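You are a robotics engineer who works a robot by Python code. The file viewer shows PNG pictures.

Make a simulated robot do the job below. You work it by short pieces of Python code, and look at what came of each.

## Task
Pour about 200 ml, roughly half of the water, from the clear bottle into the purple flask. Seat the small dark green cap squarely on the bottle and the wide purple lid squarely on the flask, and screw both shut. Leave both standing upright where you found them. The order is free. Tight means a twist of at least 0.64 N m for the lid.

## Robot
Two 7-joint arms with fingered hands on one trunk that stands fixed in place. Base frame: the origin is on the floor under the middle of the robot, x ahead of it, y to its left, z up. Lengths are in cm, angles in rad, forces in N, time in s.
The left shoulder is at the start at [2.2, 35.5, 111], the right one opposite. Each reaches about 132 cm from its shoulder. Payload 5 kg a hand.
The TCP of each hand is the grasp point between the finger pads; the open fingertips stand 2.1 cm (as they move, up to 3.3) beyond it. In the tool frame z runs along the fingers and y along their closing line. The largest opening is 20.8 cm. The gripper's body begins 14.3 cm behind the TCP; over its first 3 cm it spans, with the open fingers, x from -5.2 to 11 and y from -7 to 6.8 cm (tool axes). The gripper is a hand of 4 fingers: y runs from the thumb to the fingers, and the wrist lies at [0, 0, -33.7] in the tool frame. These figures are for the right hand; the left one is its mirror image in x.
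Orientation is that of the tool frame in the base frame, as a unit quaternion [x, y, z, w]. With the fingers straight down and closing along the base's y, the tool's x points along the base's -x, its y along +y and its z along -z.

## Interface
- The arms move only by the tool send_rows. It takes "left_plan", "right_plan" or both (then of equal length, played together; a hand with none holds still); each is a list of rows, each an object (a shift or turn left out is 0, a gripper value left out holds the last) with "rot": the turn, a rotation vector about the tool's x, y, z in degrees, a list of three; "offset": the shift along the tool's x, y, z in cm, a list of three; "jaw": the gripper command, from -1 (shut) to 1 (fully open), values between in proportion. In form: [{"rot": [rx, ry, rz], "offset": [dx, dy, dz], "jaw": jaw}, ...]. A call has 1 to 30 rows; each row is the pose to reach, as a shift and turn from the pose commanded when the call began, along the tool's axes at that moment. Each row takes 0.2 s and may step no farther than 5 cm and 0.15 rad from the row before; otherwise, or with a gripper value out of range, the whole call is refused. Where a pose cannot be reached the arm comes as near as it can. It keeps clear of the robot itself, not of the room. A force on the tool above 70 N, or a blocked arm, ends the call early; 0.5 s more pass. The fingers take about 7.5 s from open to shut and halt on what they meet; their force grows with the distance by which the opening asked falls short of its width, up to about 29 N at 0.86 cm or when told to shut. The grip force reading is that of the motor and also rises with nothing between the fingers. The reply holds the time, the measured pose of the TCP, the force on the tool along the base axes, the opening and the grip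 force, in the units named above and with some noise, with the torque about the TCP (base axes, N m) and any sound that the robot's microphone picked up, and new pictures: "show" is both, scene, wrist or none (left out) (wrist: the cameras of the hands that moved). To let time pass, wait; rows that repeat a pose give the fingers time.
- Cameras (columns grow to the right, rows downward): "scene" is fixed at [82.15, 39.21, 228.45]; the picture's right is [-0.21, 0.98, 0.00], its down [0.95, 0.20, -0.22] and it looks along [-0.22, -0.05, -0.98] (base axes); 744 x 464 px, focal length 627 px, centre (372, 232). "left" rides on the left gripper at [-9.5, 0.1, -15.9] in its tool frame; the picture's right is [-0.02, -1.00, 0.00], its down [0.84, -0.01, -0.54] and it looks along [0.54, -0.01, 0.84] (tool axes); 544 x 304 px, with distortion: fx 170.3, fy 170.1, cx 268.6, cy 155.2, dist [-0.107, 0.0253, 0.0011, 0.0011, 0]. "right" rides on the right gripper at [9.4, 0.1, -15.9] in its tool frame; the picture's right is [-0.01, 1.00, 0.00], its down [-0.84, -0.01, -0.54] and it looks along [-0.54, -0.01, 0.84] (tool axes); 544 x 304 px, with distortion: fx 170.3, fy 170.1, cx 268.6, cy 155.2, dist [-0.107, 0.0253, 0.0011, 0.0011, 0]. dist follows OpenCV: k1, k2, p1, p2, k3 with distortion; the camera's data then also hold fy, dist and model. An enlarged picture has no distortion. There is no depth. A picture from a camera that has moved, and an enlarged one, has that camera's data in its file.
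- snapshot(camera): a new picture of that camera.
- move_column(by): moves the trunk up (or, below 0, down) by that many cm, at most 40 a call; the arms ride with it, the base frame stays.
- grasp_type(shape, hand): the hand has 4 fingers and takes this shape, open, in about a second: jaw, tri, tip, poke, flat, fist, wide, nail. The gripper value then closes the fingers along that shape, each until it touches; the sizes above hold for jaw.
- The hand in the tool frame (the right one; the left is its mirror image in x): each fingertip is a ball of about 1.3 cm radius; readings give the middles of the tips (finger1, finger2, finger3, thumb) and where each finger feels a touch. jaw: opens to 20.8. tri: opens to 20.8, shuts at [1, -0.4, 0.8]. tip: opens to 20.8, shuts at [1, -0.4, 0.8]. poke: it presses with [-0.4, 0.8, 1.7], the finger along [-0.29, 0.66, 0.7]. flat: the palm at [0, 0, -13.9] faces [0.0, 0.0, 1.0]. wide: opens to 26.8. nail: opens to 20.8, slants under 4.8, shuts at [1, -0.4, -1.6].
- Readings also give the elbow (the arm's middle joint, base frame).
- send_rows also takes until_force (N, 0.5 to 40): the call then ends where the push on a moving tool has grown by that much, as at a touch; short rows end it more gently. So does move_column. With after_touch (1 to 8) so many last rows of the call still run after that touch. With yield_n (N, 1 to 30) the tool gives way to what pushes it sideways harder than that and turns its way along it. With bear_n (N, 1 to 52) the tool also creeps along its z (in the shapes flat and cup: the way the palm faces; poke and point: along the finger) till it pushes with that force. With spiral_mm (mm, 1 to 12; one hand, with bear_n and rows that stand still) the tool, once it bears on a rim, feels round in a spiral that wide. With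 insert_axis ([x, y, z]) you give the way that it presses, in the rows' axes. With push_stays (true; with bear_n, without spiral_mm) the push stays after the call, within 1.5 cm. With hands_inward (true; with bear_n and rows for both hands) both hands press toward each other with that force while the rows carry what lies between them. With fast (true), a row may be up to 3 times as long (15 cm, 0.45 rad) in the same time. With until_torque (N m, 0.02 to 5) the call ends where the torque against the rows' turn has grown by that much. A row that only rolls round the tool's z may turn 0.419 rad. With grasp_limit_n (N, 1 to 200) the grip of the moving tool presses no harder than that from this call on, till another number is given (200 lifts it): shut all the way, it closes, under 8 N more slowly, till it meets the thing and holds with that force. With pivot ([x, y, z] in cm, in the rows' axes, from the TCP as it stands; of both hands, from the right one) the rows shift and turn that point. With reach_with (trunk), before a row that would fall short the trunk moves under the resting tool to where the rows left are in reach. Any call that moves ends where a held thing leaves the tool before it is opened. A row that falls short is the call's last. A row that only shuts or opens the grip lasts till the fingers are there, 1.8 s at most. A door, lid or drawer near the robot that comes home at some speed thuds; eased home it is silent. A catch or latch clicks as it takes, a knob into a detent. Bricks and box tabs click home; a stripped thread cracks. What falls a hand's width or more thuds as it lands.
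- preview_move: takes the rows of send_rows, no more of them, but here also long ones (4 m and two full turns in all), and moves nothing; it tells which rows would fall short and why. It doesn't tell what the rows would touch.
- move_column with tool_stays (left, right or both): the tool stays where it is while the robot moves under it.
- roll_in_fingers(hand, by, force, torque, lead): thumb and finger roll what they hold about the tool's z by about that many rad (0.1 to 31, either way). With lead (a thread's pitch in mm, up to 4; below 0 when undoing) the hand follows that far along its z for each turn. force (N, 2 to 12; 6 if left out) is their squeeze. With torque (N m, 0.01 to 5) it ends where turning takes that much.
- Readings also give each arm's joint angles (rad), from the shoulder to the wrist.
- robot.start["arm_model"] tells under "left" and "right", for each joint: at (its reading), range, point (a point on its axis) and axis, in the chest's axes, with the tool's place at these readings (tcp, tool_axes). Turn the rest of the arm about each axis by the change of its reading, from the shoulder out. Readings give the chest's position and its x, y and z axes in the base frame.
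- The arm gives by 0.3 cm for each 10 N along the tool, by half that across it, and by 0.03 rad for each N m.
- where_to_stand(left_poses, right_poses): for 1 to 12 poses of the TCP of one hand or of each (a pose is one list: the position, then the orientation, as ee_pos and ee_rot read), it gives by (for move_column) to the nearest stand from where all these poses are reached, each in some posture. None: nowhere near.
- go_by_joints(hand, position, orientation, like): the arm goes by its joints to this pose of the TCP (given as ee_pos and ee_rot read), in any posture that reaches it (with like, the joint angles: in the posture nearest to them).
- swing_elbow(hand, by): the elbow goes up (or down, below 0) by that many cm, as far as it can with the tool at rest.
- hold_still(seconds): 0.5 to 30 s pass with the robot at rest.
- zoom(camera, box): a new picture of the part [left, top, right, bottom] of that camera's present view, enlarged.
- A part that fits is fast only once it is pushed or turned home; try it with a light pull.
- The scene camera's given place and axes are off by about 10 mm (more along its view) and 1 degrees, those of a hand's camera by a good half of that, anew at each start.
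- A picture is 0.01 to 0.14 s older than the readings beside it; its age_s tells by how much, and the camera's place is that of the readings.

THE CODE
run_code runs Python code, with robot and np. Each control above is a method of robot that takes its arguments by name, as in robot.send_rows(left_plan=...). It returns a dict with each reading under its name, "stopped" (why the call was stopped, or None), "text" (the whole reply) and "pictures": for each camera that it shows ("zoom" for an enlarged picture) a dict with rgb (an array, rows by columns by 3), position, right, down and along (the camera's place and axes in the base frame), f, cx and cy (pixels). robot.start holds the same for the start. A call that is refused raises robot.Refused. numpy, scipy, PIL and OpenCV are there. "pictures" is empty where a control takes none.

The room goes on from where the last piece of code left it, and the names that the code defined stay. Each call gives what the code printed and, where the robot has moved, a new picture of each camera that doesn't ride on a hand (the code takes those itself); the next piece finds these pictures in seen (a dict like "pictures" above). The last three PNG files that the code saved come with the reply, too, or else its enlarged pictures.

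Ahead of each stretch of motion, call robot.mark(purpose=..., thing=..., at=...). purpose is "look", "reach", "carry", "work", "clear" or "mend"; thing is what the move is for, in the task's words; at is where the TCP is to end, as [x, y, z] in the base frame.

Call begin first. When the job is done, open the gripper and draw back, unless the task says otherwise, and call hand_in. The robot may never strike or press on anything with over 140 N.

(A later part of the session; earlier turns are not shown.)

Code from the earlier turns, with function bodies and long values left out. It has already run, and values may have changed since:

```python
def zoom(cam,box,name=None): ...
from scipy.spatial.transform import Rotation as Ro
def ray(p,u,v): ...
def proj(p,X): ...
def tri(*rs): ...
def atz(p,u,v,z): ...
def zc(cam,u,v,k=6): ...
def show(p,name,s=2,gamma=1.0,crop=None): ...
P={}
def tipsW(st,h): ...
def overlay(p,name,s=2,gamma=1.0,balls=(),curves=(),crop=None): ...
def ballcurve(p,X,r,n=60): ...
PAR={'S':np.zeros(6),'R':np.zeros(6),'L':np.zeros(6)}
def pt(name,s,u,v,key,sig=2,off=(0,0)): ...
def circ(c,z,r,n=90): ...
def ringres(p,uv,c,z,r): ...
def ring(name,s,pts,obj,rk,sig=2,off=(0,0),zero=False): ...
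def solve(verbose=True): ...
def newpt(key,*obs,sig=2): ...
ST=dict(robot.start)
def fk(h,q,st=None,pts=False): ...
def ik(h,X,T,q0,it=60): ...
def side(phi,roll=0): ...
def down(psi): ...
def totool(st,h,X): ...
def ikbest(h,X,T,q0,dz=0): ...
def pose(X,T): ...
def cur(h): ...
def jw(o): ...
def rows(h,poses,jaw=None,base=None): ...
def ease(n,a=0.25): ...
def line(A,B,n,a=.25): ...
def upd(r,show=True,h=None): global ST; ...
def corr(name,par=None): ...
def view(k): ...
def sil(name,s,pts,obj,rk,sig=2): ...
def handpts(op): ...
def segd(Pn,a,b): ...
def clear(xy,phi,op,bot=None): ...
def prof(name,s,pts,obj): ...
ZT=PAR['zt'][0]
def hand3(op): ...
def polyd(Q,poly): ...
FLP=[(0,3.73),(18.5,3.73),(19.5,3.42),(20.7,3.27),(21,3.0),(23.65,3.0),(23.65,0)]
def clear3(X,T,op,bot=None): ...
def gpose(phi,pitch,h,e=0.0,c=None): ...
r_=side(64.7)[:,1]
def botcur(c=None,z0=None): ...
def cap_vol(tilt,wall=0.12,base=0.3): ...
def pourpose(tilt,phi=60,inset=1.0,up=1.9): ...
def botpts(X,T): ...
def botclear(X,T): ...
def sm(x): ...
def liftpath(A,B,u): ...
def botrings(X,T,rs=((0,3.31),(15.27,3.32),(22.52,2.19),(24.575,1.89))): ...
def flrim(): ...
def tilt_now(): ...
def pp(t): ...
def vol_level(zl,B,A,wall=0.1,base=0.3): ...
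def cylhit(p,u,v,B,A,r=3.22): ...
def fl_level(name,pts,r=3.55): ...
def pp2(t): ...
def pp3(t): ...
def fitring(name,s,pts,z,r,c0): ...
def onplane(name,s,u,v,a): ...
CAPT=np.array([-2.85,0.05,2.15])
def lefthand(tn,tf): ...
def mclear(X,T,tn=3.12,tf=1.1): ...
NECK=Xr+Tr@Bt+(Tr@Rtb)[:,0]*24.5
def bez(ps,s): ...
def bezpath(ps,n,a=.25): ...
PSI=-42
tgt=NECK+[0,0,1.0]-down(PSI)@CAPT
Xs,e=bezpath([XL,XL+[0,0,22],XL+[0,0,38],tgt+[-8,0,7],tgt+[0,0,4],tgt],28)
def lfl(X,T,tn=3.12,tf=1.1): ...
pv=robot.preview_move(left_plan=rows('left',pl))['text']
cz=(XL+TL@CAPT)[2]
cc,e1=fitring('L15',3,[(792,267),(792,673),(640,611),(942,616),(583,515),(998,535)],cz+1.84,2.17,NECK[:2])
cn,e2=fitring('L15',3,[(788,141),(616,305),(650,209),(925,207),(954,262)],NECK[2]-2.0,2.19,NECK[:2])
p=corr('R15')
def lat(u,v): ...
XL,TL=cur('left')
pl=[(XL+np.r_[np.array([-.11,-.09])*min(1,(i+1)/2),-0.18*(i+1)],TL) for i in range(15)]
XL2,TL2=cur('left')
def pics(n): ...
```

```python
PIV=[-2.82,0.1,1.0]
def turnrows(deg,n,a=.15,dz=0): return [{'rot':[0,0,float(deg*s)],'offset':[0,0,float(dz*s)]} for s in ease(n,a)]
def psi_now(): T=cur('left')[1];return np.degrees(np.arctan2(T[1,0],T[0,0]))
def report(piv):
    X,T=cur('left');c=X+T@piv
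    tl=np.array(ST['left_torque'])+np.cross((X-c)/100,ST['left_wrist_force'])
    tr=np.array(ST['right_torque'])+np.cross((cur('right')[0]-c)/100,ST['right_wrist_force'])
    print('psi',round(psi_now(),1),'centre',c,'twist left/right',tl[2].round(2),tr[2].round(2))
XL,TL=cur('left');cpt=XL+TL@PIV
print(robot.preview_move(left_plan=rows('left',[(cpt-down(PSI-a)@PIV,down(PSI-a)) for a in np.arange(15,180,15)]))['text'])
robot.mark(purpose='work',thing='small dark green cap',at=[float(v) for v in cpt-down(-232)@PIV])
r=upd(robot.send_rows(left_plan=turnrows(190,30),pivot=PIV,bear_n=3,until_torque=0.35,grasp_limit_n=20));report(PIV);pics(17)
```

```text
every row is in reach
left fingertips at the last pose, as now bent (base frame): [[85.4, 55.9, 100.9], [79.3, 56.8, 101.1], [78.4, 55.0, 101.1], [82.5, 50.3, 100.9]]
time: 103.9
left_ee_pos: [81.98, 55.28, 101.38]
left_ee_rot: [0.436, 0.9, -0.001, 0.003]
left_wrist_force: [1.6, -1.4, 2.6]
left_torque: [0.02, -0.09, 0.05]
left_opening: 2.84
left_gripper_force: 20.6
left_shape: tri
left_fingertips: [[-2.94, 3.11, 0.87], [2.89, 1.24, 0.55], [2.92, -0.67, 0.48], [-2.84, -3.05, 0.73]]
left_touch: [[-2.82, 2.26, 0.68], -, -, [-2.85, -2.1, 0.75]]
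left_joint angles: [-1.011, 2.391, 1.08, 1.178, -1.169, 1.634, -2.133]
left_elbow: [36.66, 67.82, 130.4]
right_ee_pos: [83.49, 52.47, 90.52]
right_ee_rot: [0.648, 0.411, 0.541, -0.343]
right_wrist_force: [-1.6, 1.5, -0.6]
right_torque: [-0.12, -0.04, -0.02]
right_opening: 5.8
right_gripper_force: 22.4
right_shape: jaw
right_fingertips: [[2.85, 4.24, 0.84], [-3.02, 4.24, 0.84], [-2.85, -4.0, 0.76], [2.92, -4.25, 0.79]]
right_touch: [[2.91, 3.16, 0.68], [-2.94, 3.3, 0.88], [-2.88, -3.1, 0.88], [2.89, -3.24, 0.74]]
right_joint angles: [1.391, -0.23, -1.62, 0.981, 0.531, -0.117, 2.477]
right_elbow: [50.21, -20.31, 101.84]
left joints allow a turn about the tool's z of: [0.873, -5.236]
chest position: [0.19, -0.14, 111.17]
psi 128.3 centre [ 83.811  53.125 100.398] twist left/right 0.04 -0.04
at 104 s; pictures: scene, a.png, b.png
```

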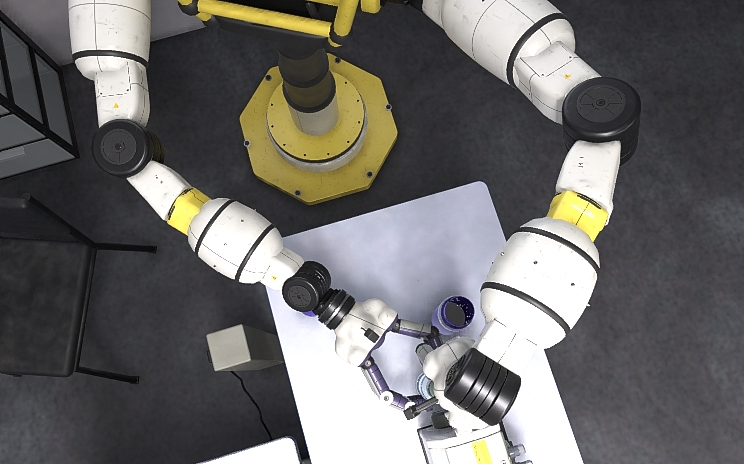

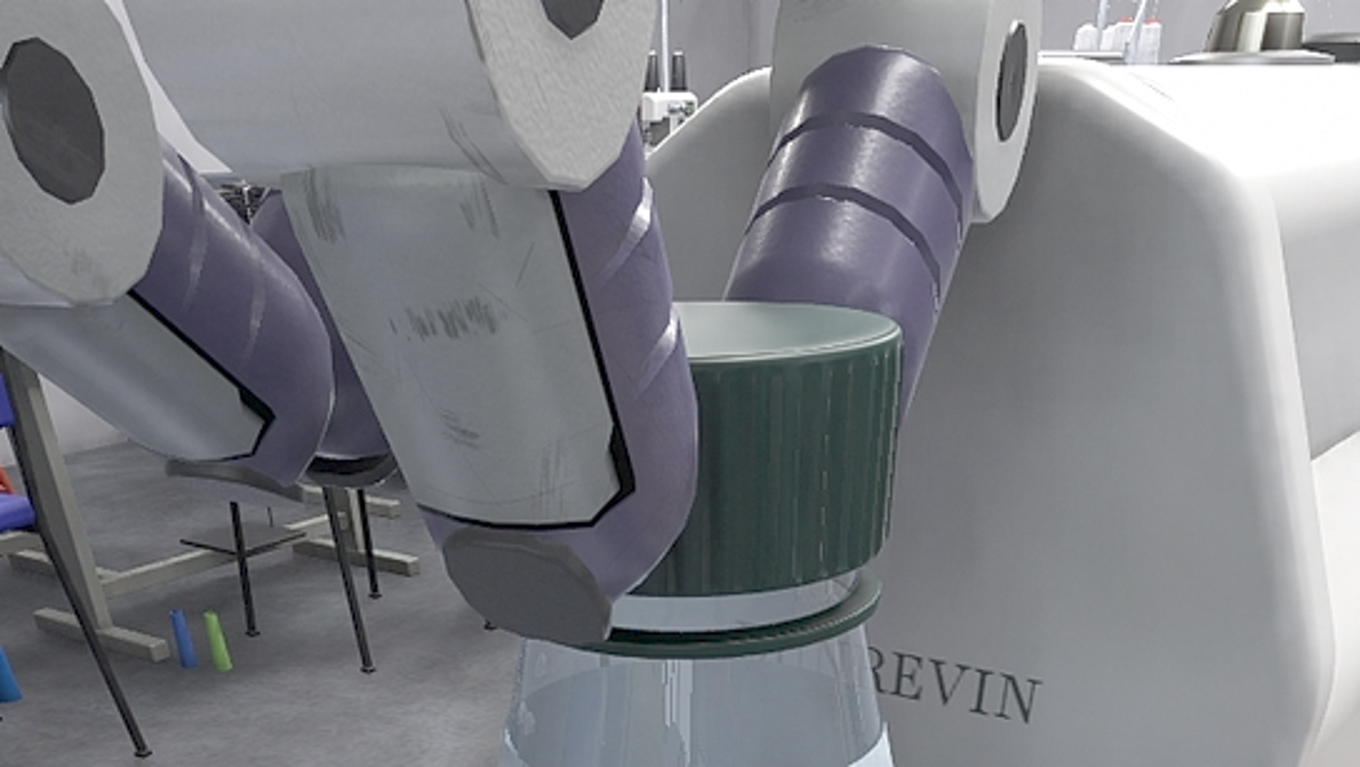

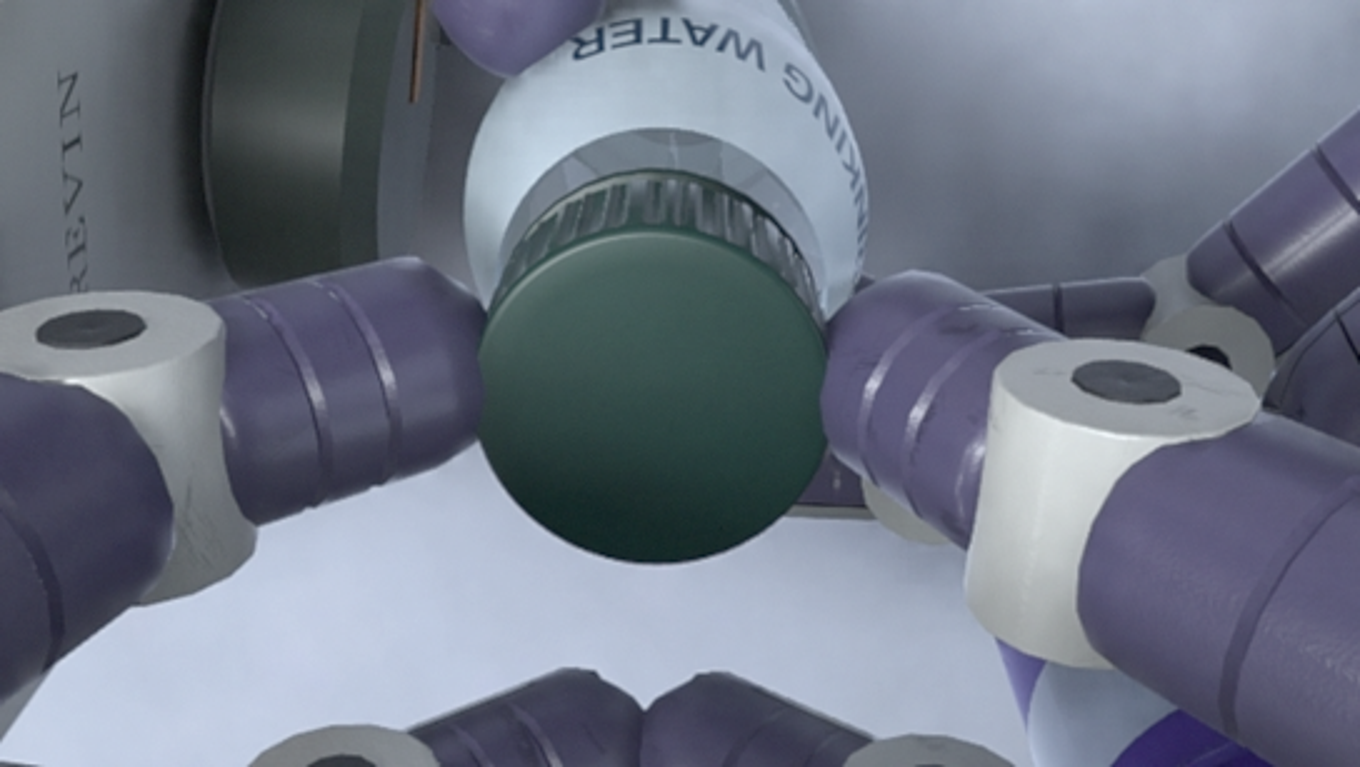

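```python
robot.mark(purpose='work',thing='small dark green cap',at=[float(v) for v in cpt-[0,0,.5]-down(-75)@PIV])
r=upd(robot.send_rows(left_plan=[{'jaw':jw(5.3)}]*2),h='left');report(PIV)
if 'left_touch' not in r and min(abs(t[1]) for t in r['left_fingertips'])>3.6:
    r=upd(robot.send_rows(left_plan=turnrows(-157,23,dz=.12),pivot=PIV),h='left');report(PIV)
pics(18)
```

```text
time: 105.3
left_ee_pos: [82.05, 55.24, 101.29]
left_ee_rot: [0.434, 0.901, 0.0, 0.002]
left_wrist_force: [0.1, 0.3, -0.3]
left_mean force: [0.36, -0.6, 1.4]
left_torque: [-0.01, 0.0, -0.01]
left_opening: 5.34
left_gripper_force: 0.0
left_shape: tri
left_fingertips: [[-2.9, 3.94, 0.81], [2.93, 3.83, 0.73], [2.97, -3.92, 0.8], [-2.92, -3.98, 0.81]]
left_joint angles: [-1.012, 2.391, 1.08, 1.176, -1.169, 1.635, -2.128]
left_elbow: [36.66, 67.82, 130.4]
left joints allow a turn about the tool's z of: [0.873, -5.236]
chest position: [0.2, -0.12, 111.17]
psi 128.6 centre [ 83.89   53.096 100.3  ] twist left/right -0.02 -0.01
time: 110.4
left_ee_pos: [84.77, 50.55, 101.19]
left_ee_rot: [0.795, -0.607, -0.003, 0.0]
left_wrist_force: [0.2, 0.0, -1.1]
left_torque: [0.02, -0.01, -0.01]
left_opening: 5.36
left_gripper_force: 0.0
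left_shape: tri
left_fingertips: [[-2.9, 3.94, 0.81], [2.93, 3.83, 0.73], [2.97, -3.92, 0.8], [-2.92, -3.98, 0.81]]
left_joint angles: [-0.913, 2.567, 0.782, 1.107, -0.922, 1.508, 0.557]
left_elbow: [38.49, 60.85, 135.8]
left joints allow a turn about the tool's z of: [3.665, -2.443]
chest position: [0.19, -0.11, 111.18]
psi -74.7 centre [ 83.926  53.248 100.204] twist left/right -0.0 -0.01
at 110 s; pictures: scene, a.png, b.png
```

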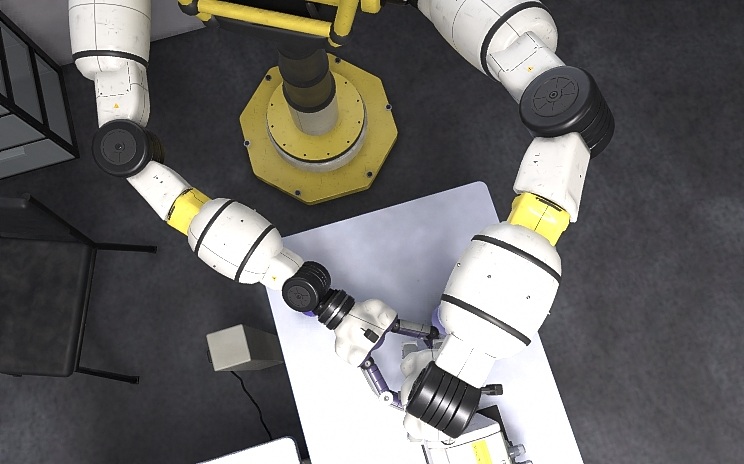

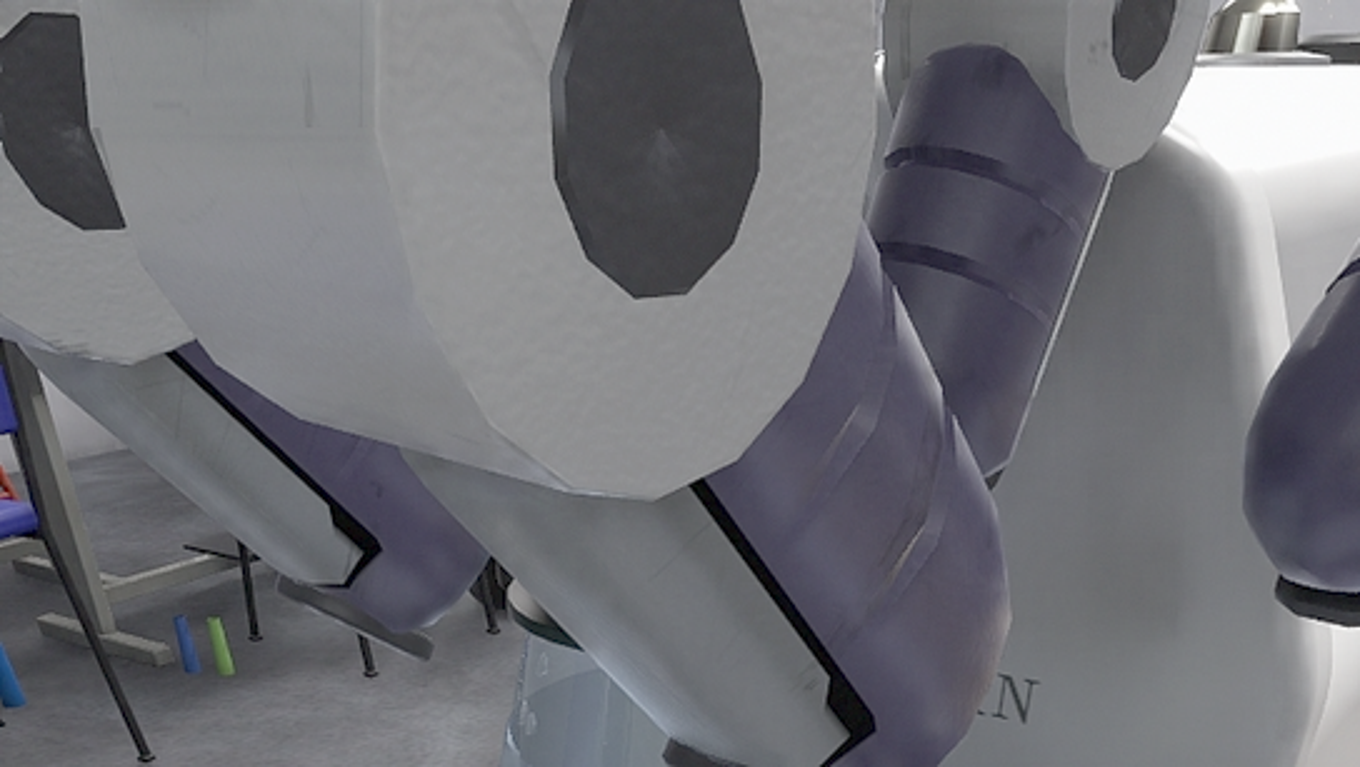

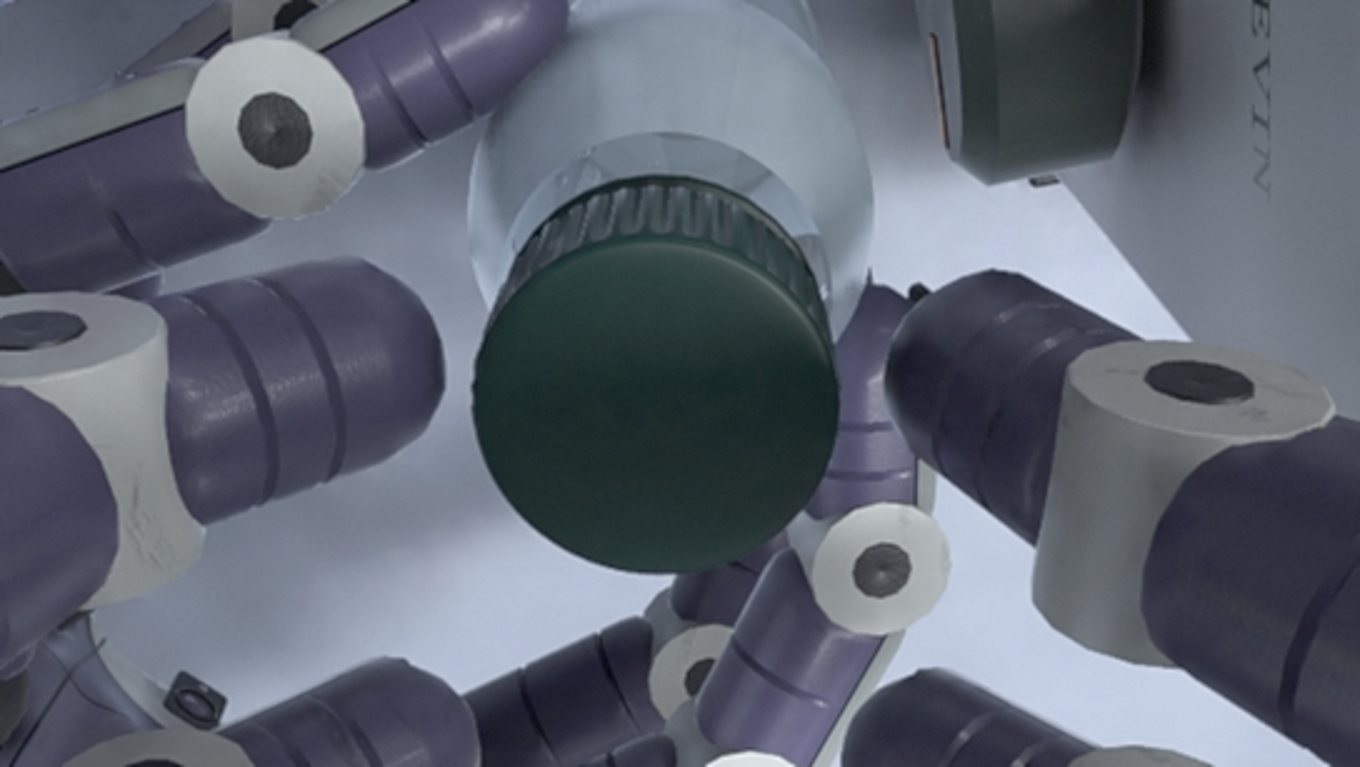

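```python
robot.mark(purpose='work',thing='small dark green cap',at=[float(v) for v in cpt-[0,0,.6]-down(-190)@PIV])
r=upd(robot.send_rows(left_plan=[{'jaw':-1}]*2,grasp_limit_n=24),h='left')
if r['left_gripper_force']>15:
    r=upd(robot.send_rows(left_plan=turnrows(155,30,a=.1),pivot=PIV,bear_n=3,until_torque=0.4));report(PIV)
pics(19)
```

```text
time: 113.9
left_ee_pos: [84.69, 50.58, 101.11]
left_ee_rot: [0.794, -0.608, -0.002, 0.001]
left_wrist_force: [-0.8, 0.0, 0.4]
left_mean force: [-0.06, 0.16, 0.1]
left_torque: [-0.04, -0.03, 0.0]
left_opening: 2.6
left_gripper_force: 23.8
left_shape: tri
left_fingertips: [[-2.93, 3.05, 0.77], [2.83, 0.81, 0.77], [2.91, -1.02, 0.73], [-2.88, -3.08, 0.72]]
left_touch: [[-2.68, 2.24, 0.77], -, -, [-2.82, -2.12, 0.72]]
left_joint angles: [-0.913, 2.566, 0.782, 1.108, -0.922, 1.506, 0.557]
left_elbow: [38.91, 61.0, 135.92]
left joints allow a turn about the tool's z of: [3.665, -2.443]
chest position: [0.21, -0.12, 111.18]
time: 117.7
left_ee_pos: [81.49, 51.89, 101.06]
left_ee_rot: [-0.252, 0.968, 0.0, 0.003]
left_wrist_force: [2.1, 0.5, 2.0]
left_torque: [-0.01, -0.03, 0.34]
left_opening: 2.51
left_gripper_force: 23.5
left_shape: tri
left_fingertips: [[-2.93, 3.05, 0.77], [2.83, 0.81, 0.77], [2.91, -1.02, 0.73], [-3.05, -3.12, 0.79]]
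left_touch: [[-2.84, 2.11, 0.8], -, -, [-2.8, -2.23, 0.76]]
left_joint angles: [-0.906, 2.456, 0.885, 1.236, -1.035, 1.531, -0.696]
left_elbow: [36.09, 65.65, 134.34]
right_ee_pos: [83.7, 52.35, 90.51]
right_ee_rot: [0.652, 0.403, 0.547, -0.337]
right_wrist_force: [-1.7, -1.2, 0.0]
right_torque: [-0.01, -0.09, -0.34]
right_opening: 5.87
right_gripper_force: 22.1
right_shape: jaw
right_fingertips: [[2.92, 4.03, 0.78], [-2.88, 4.17, 0.89], [-2.91, -4.06, 0.75], [2.98, -4.17, 0.81]]
right_touch: [[2.9, 3.07, 0.7], [-2.89, 3.32, 0.84], [-2.87, -3.15, 0.94], [3.03, -3.28, 0.81]]
right_joint angles: [1.36, -0.23, -1.569, 0.997, 0.489, -0.166, 2.461]
right_elbow: [49.95, -20.5, 100.47]
left joints allow a turn about the tool's z of: [2.269, -3.665]
chest position: [0.21, -0.11, 111.17]
stopped in row 16 (left hand): the torque grew by the amount asked; the commanded pose is now the measured one
psi -150.8 centre [ 83.909  53.354 100.076] twist left/right 0.36 -0.35
at 118 s; pictures: scene, a.png, b.png
```

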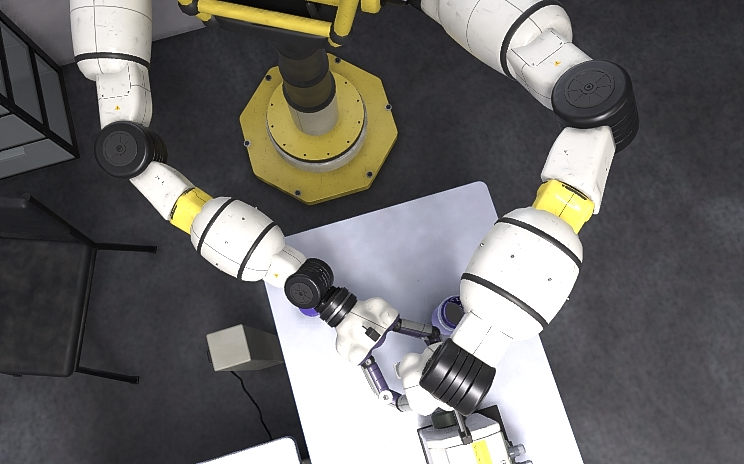

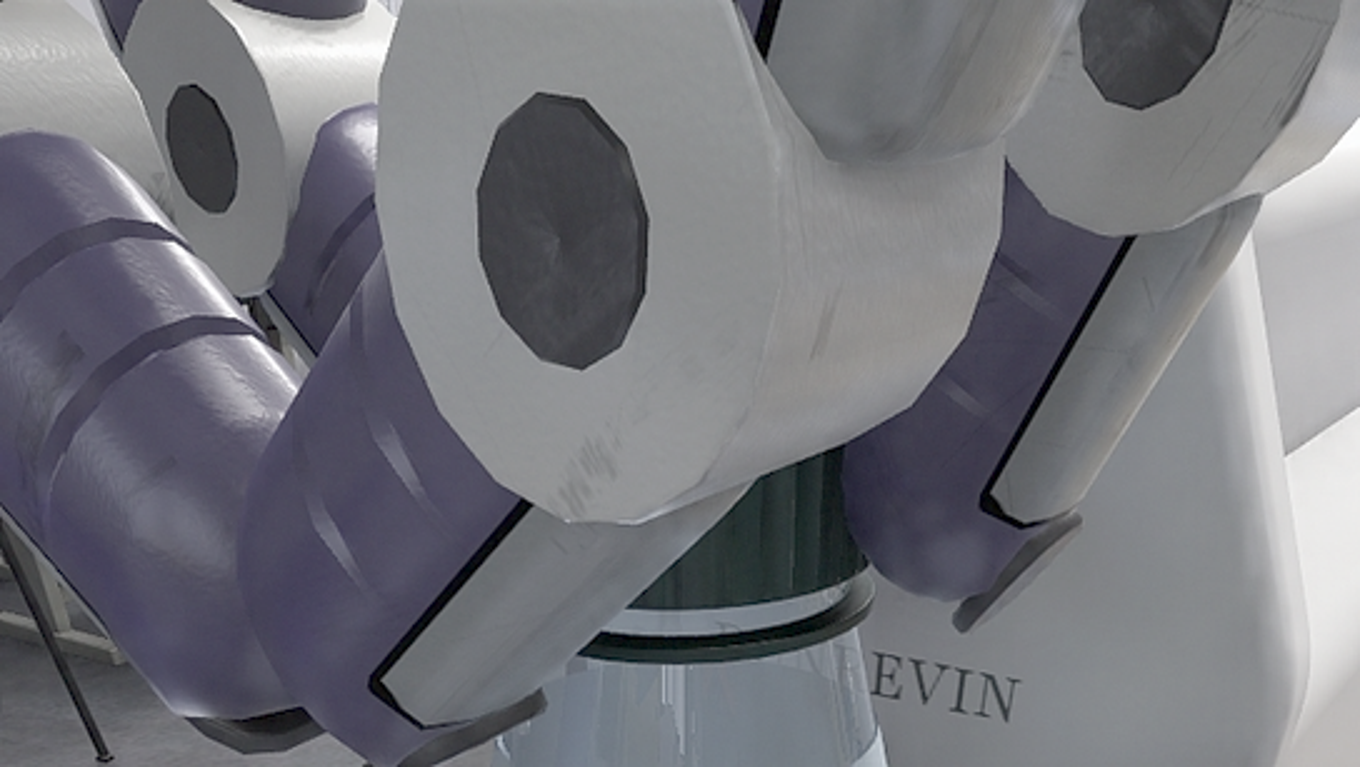

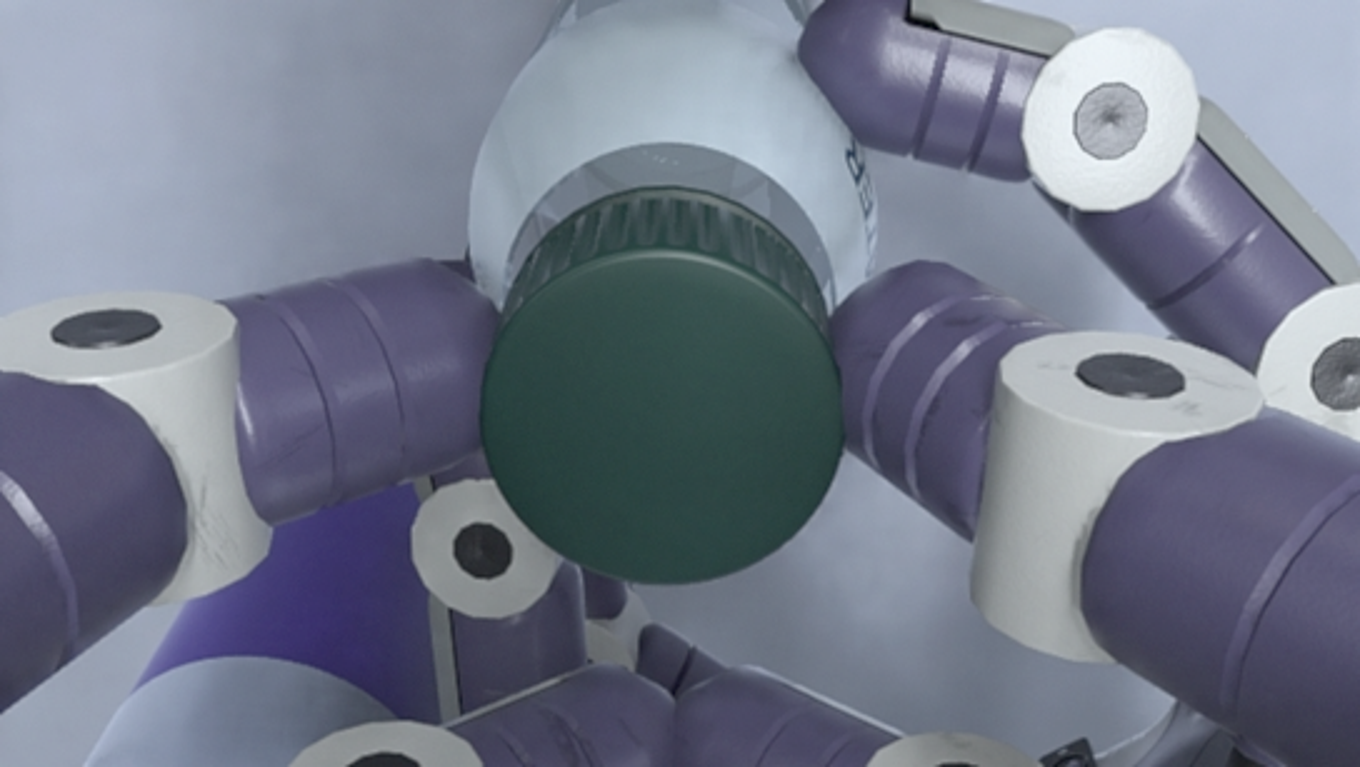

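```python
P['R19b']=zoom('right',[220,60,320,160])
r=upd(robot.send_rows(left_plan=[{'rot':[0,0,1.2*(i+1)]} for i in range(16)],pivot=[-2.75,0.05,1],until_torque=0.3));report(PIV)
pics(20);P['R20b']=zoom('right',[220,60,320,160]);show(np.hstack([P['R19b']['rgb'][:,130:410],P['R20b']['rgb'][:,130:410]]),'c.png',2.5)
```

```text
time: 121.8
left_ee_pos: [81.49, 52.26, 101.05]
left_ee_rot: [-0.173, 0.985, -0.002, 0.002]
left_wrist_force: [2.5, -0.1, 2.1]
left_torque: [-0.09, -0.14, 0.43]
left_opening: 2.56
left_gripper_force: 24.0
left_shape: tri
left_fingertips: [[-2.95, 3.0, 0.86], [2.83, 0.81, 0.77], [2.91, -1.02, 0.73], [-3.02, -3.09, 0.64]]
left_touch: [[-2.86, 2.17, 0.77], -, -, [-2.89, -2.27, 0.81]]
left_joint angles: [-0.911, 2.445, 0.894, 1.232, -1.04, 1.536, -0.864]
left_elbow: [35.9, 66.07, 134.32]
right_ee_pos: [83.64, 52.47, 90.46]
right_ee_rot: [0.655, 0.398, 0.553, -0.327]
right_wrist_force: [-2.8, 0.4, -0.5]
right_torque: [-0.08, -0.25, -0.53]
right_opening: 5.85
right_gripper_force: 21.9
right_shape: jaw
right_fingertips: [[2.92, 4.03, 0.78], [-2.87, 4.2, 0.68], [-2.87, -4.17, 0.92], [2.96, -4.23, 0.79]]
right_touch: [[2.89, 3.06, 0.69], [-2.92, 3.17, 0.86], [-2.87, -3.19, 0.84], [3.04, -3.29, 0.97]]
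right_joint angles: [1.328, -0.232, -1.525, 1.009, 0.44, -0.208, 2.447]
right_elbow: [49.47, -20.12, 99.34]
left joints allow a turn about the tool's z of: [2.094, -3.84]
chest position: [0.2, -0.1, 111.18]
stopped in row 11 (left hand): the torque grew by the amount asked; the commanded pose is now the measured one
psi -160.1 centre [ 84.112  53.312 100.059] twist left/right 0.46 -0.56
at 122 s; pictures: scene, a.png, b.png, c.png
```

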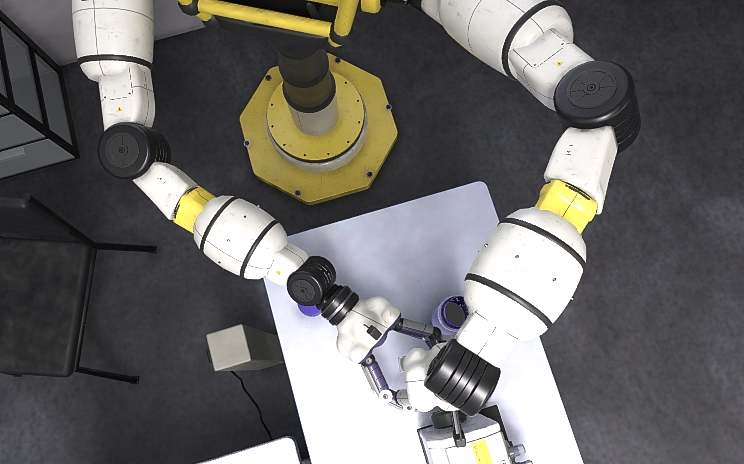

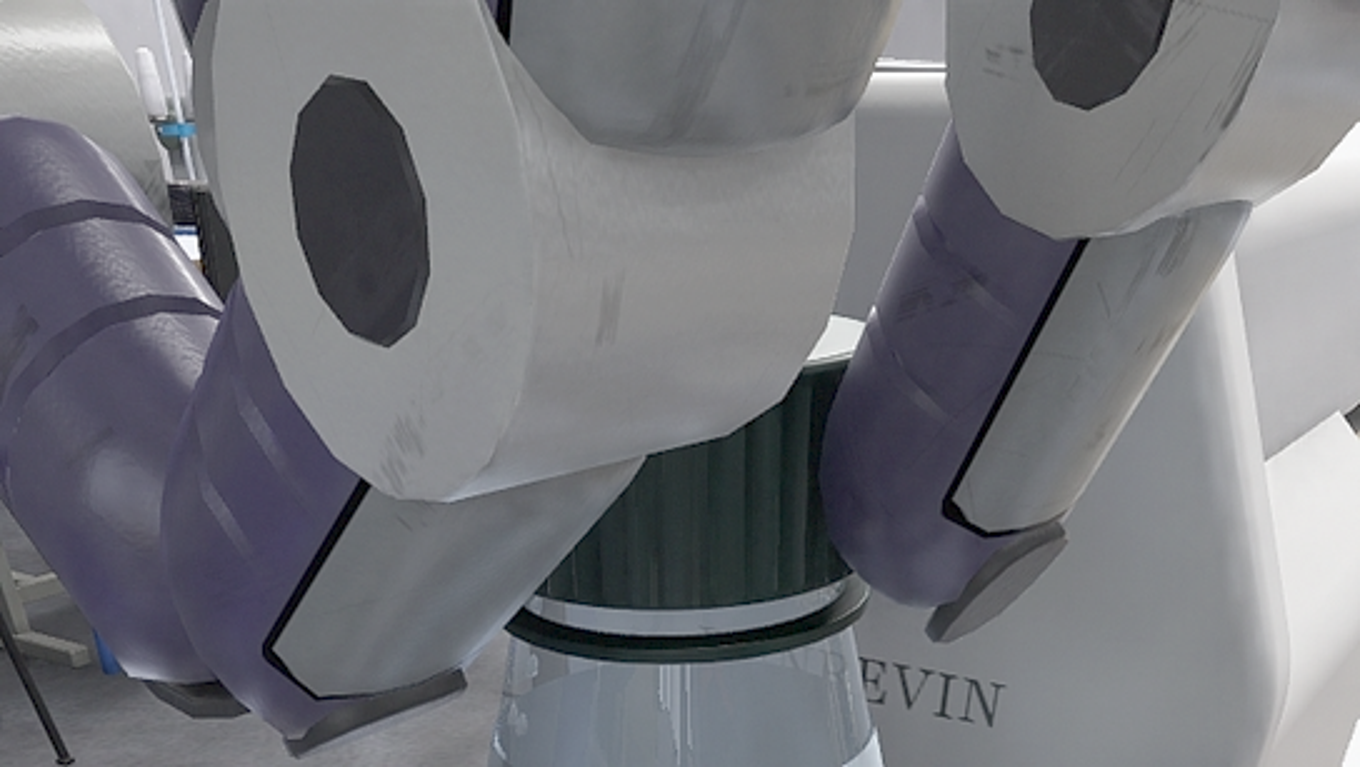

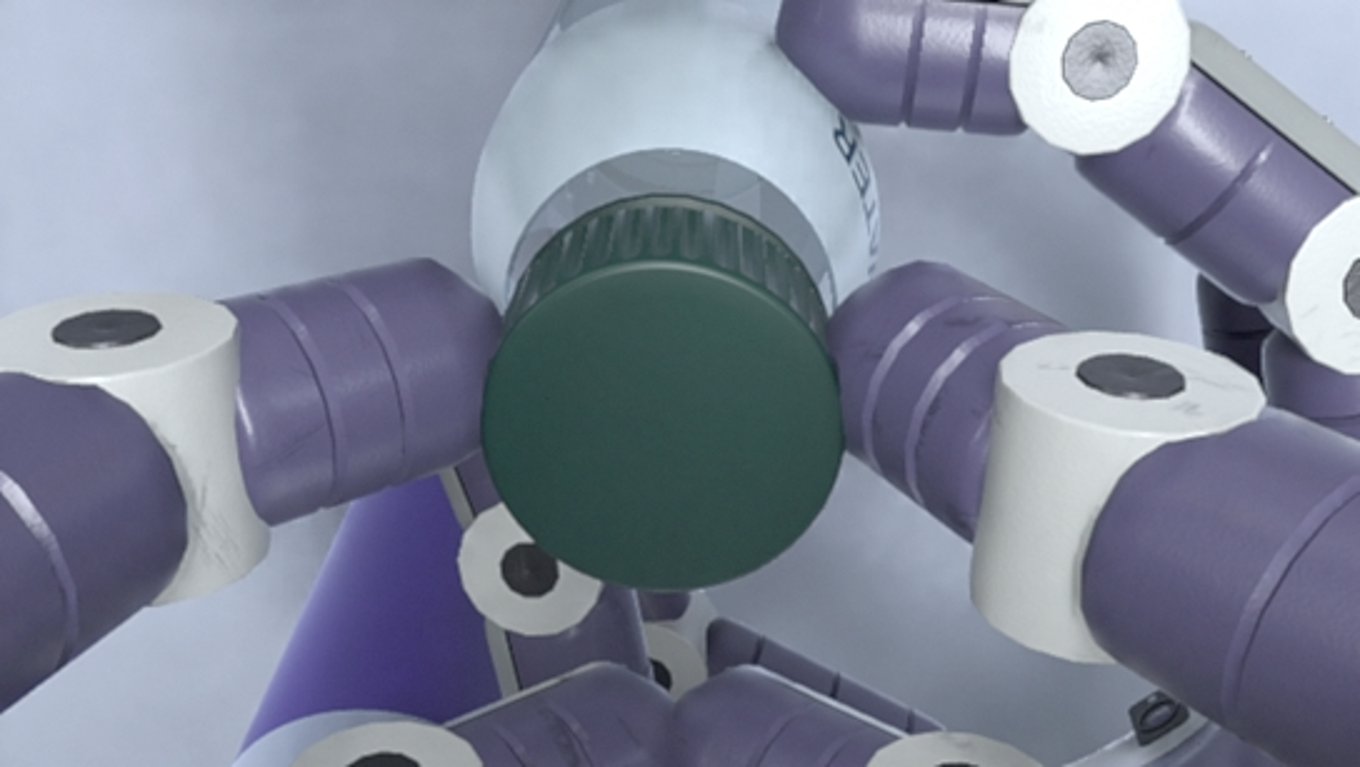

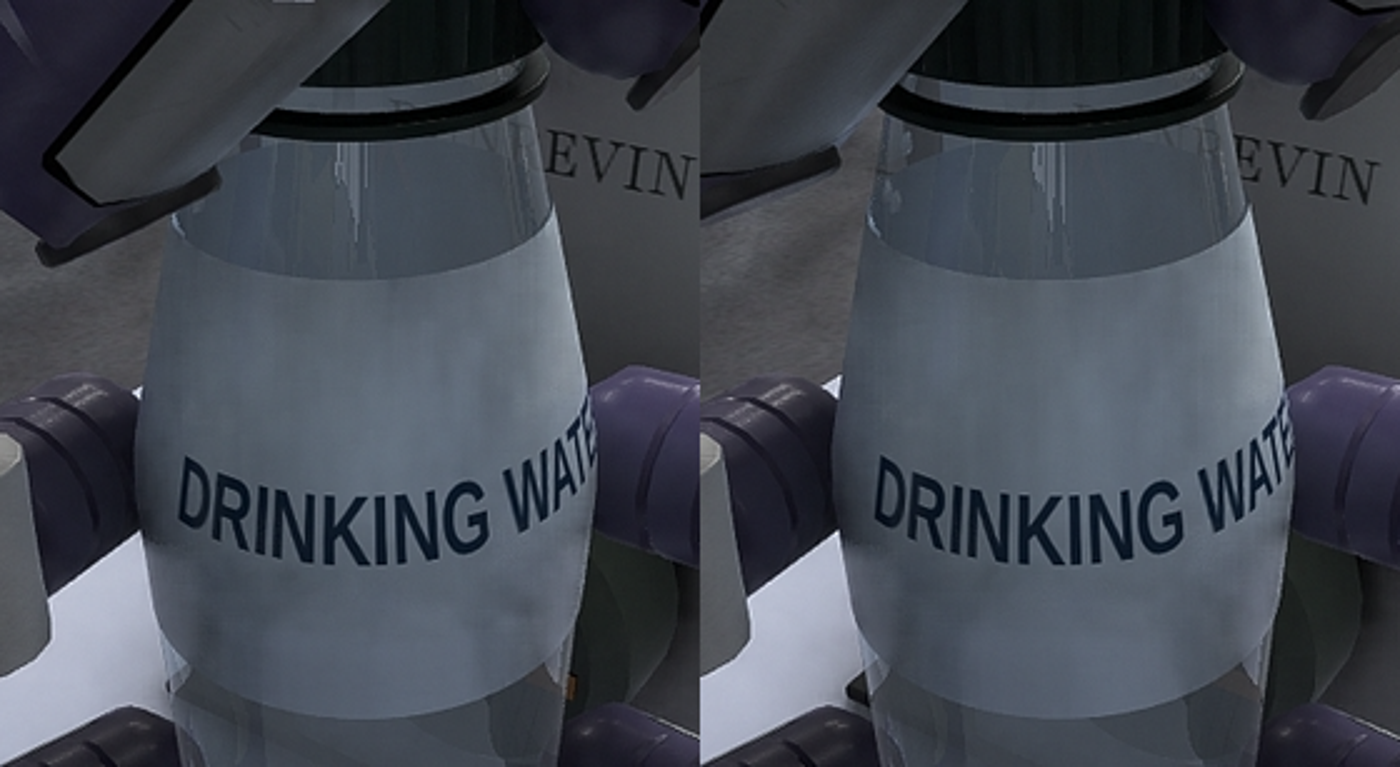

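```python
XL,TL=cur('left')
robot.mark(purpose='clear',thing='small dark green cap and clear bottle',at=[float(v) for v in XL+[0,0,8]])
r=upd(robot.send_rows(left_plan=[{'jaw':jw(6.5)}]*2),False);print(r['left_fingertips'],r.get('left_touch'),r['right_ee_pos'],r['right_ee_rot'],r['right_wrist_force'],r['right_torque'],tilt_now())
print(clear3(*cur('right'),8.3,NECK[:2]))
P['R21b']=zoom('right',[195,0,345,220]);overlay(corr('R21b'),'a.png',3,0.8,curves=botrings(*cur('right')))
```

```text
[[-2.94, 4.4, 0.85], [2.83, 4.46, 0.79], [2.98, -4.48, 0.89], [-2.98, -4.56, 0.84]] None [83.64, 52.46, 90.43] [0.654, 0.401, 0.549, -0.333] [0.2, 0.3, -2.2] [-0.01, -0.01, -0.02] 0.5466340914071343
[0.66 0.75 2.56 2.15]
at 123 s; pictures: scene, a.png
```

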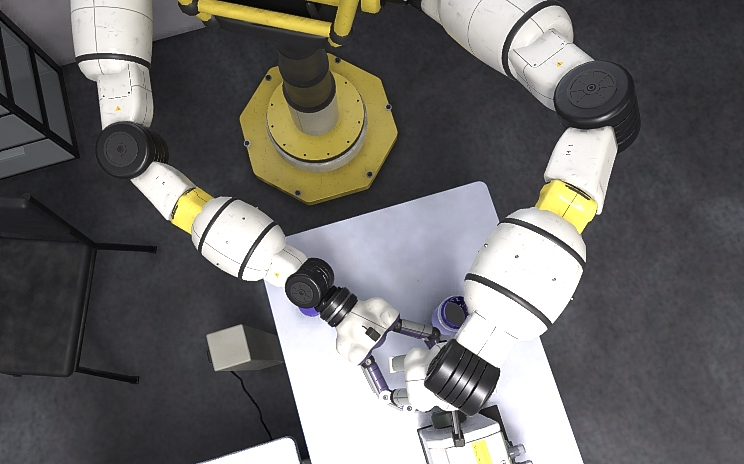

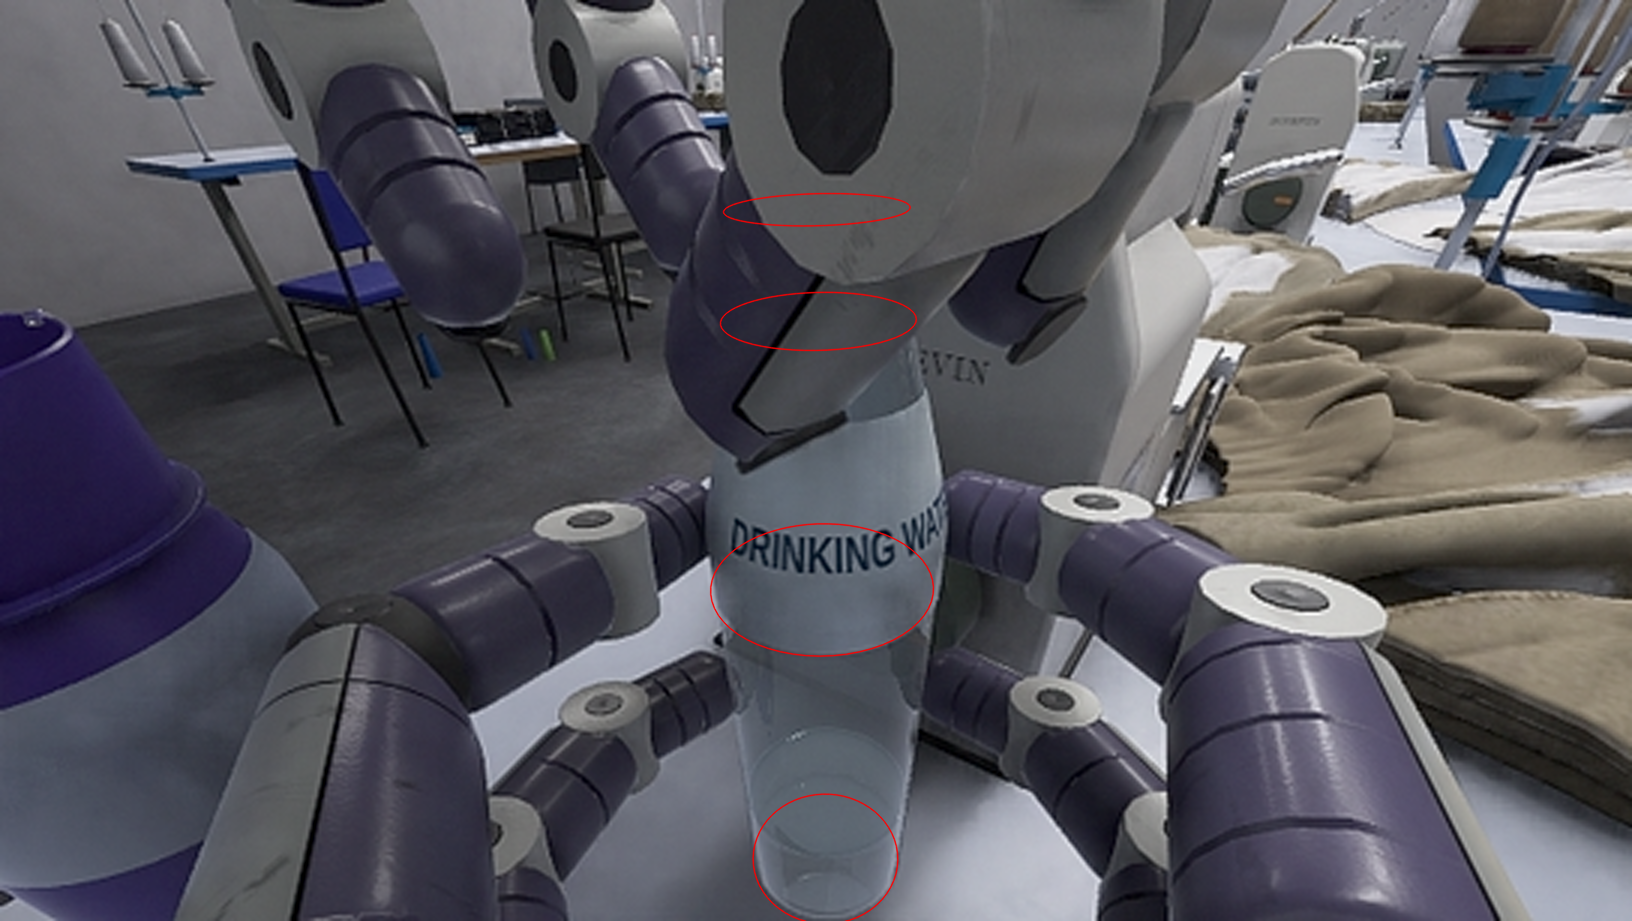

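```python
XL,TL=cur('left');XR,TR=cur('right')
n=9
plL=line((XL,TL),(XL+[-.5,-.5,7],TL),n,.35)
plL=[(np.r_[XL[:2]+(X-XL)[:2]*(i/n),X[2]],T) for i,(X,T) in enumerate(plL)]
rr=rows('right',[(XR-[0,0,.12],TR)]*n)
for k in range(2,n): rr[k]['jaw']=jw(8.3)
r=upd(robot.send_rows(left_plan=rows('left',plL,jw(7)),right_plan=rr))
P['R22b']=zoom('right',[195,0,345,220]);overlay(corr('R22b'),'a.png',3,0.8,curves=botcur(NECK[:2]));P['R22']=zoom('right',[220,0,320,90]);show(P['R22'],'b.png',2.5,.6)
```

```text
time: 125.7
left_ee_pos: [81.1, 51.82, 108.05]
left_ee_rot: [-0.165, 0.986, -0.002, 0.002]
left_wrist_force: [0.0, 0.1, 0.3]
left_torque: [-0.03, 0.01, 0.01]
left_opening: 7.12
left_gripper_force: 0.1
left_shape: tri
left_fingertips: [[-2.93, 4.78, 0.78], [2.92, 4.81, 0.8], [2.98, -4.72, 0.82], [-2.95, -4.75, 0.8]]
left_joint angles: [-0.86, 2.484, 0.916, 1.157, -1.011, 1.635, -0.902]
left_elbow: [35.65, 64.59, 136.81]
right_ee_pos: [83.69, 52.38, 90.35]
right_ee_rot: [0.654, 0.401, 0.548, -0.333]
right_wrist_force: [-0.4, -0.1, 0.0]
right_torque: [0.02, 0.01, 0.04]
right_opening: 8.29
right_gripper_force: 0.1
right_shape: jaw
right_fingertips: [[2.89, 5.35, 0.93], [-2.91, 5.55, 0.88], [-2.94, -5.4, 0.84], [2.97, -5.47, 0.75]]
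right_joint angles: [1.346, -0.23, -1.55, 1.002, 0.471, -0.182, 2.452]
right_elbow: [49.62, -20.5, 99.91]
left joints allow a turn about the tool's z of: [2.094, -3.84]
right joints allow a turn about the tool's z of: [1.571, -2.269]
chest position: [0.21, -0.11, 111.12]
at 126 s; pictures: scene, a.png, b.png
```

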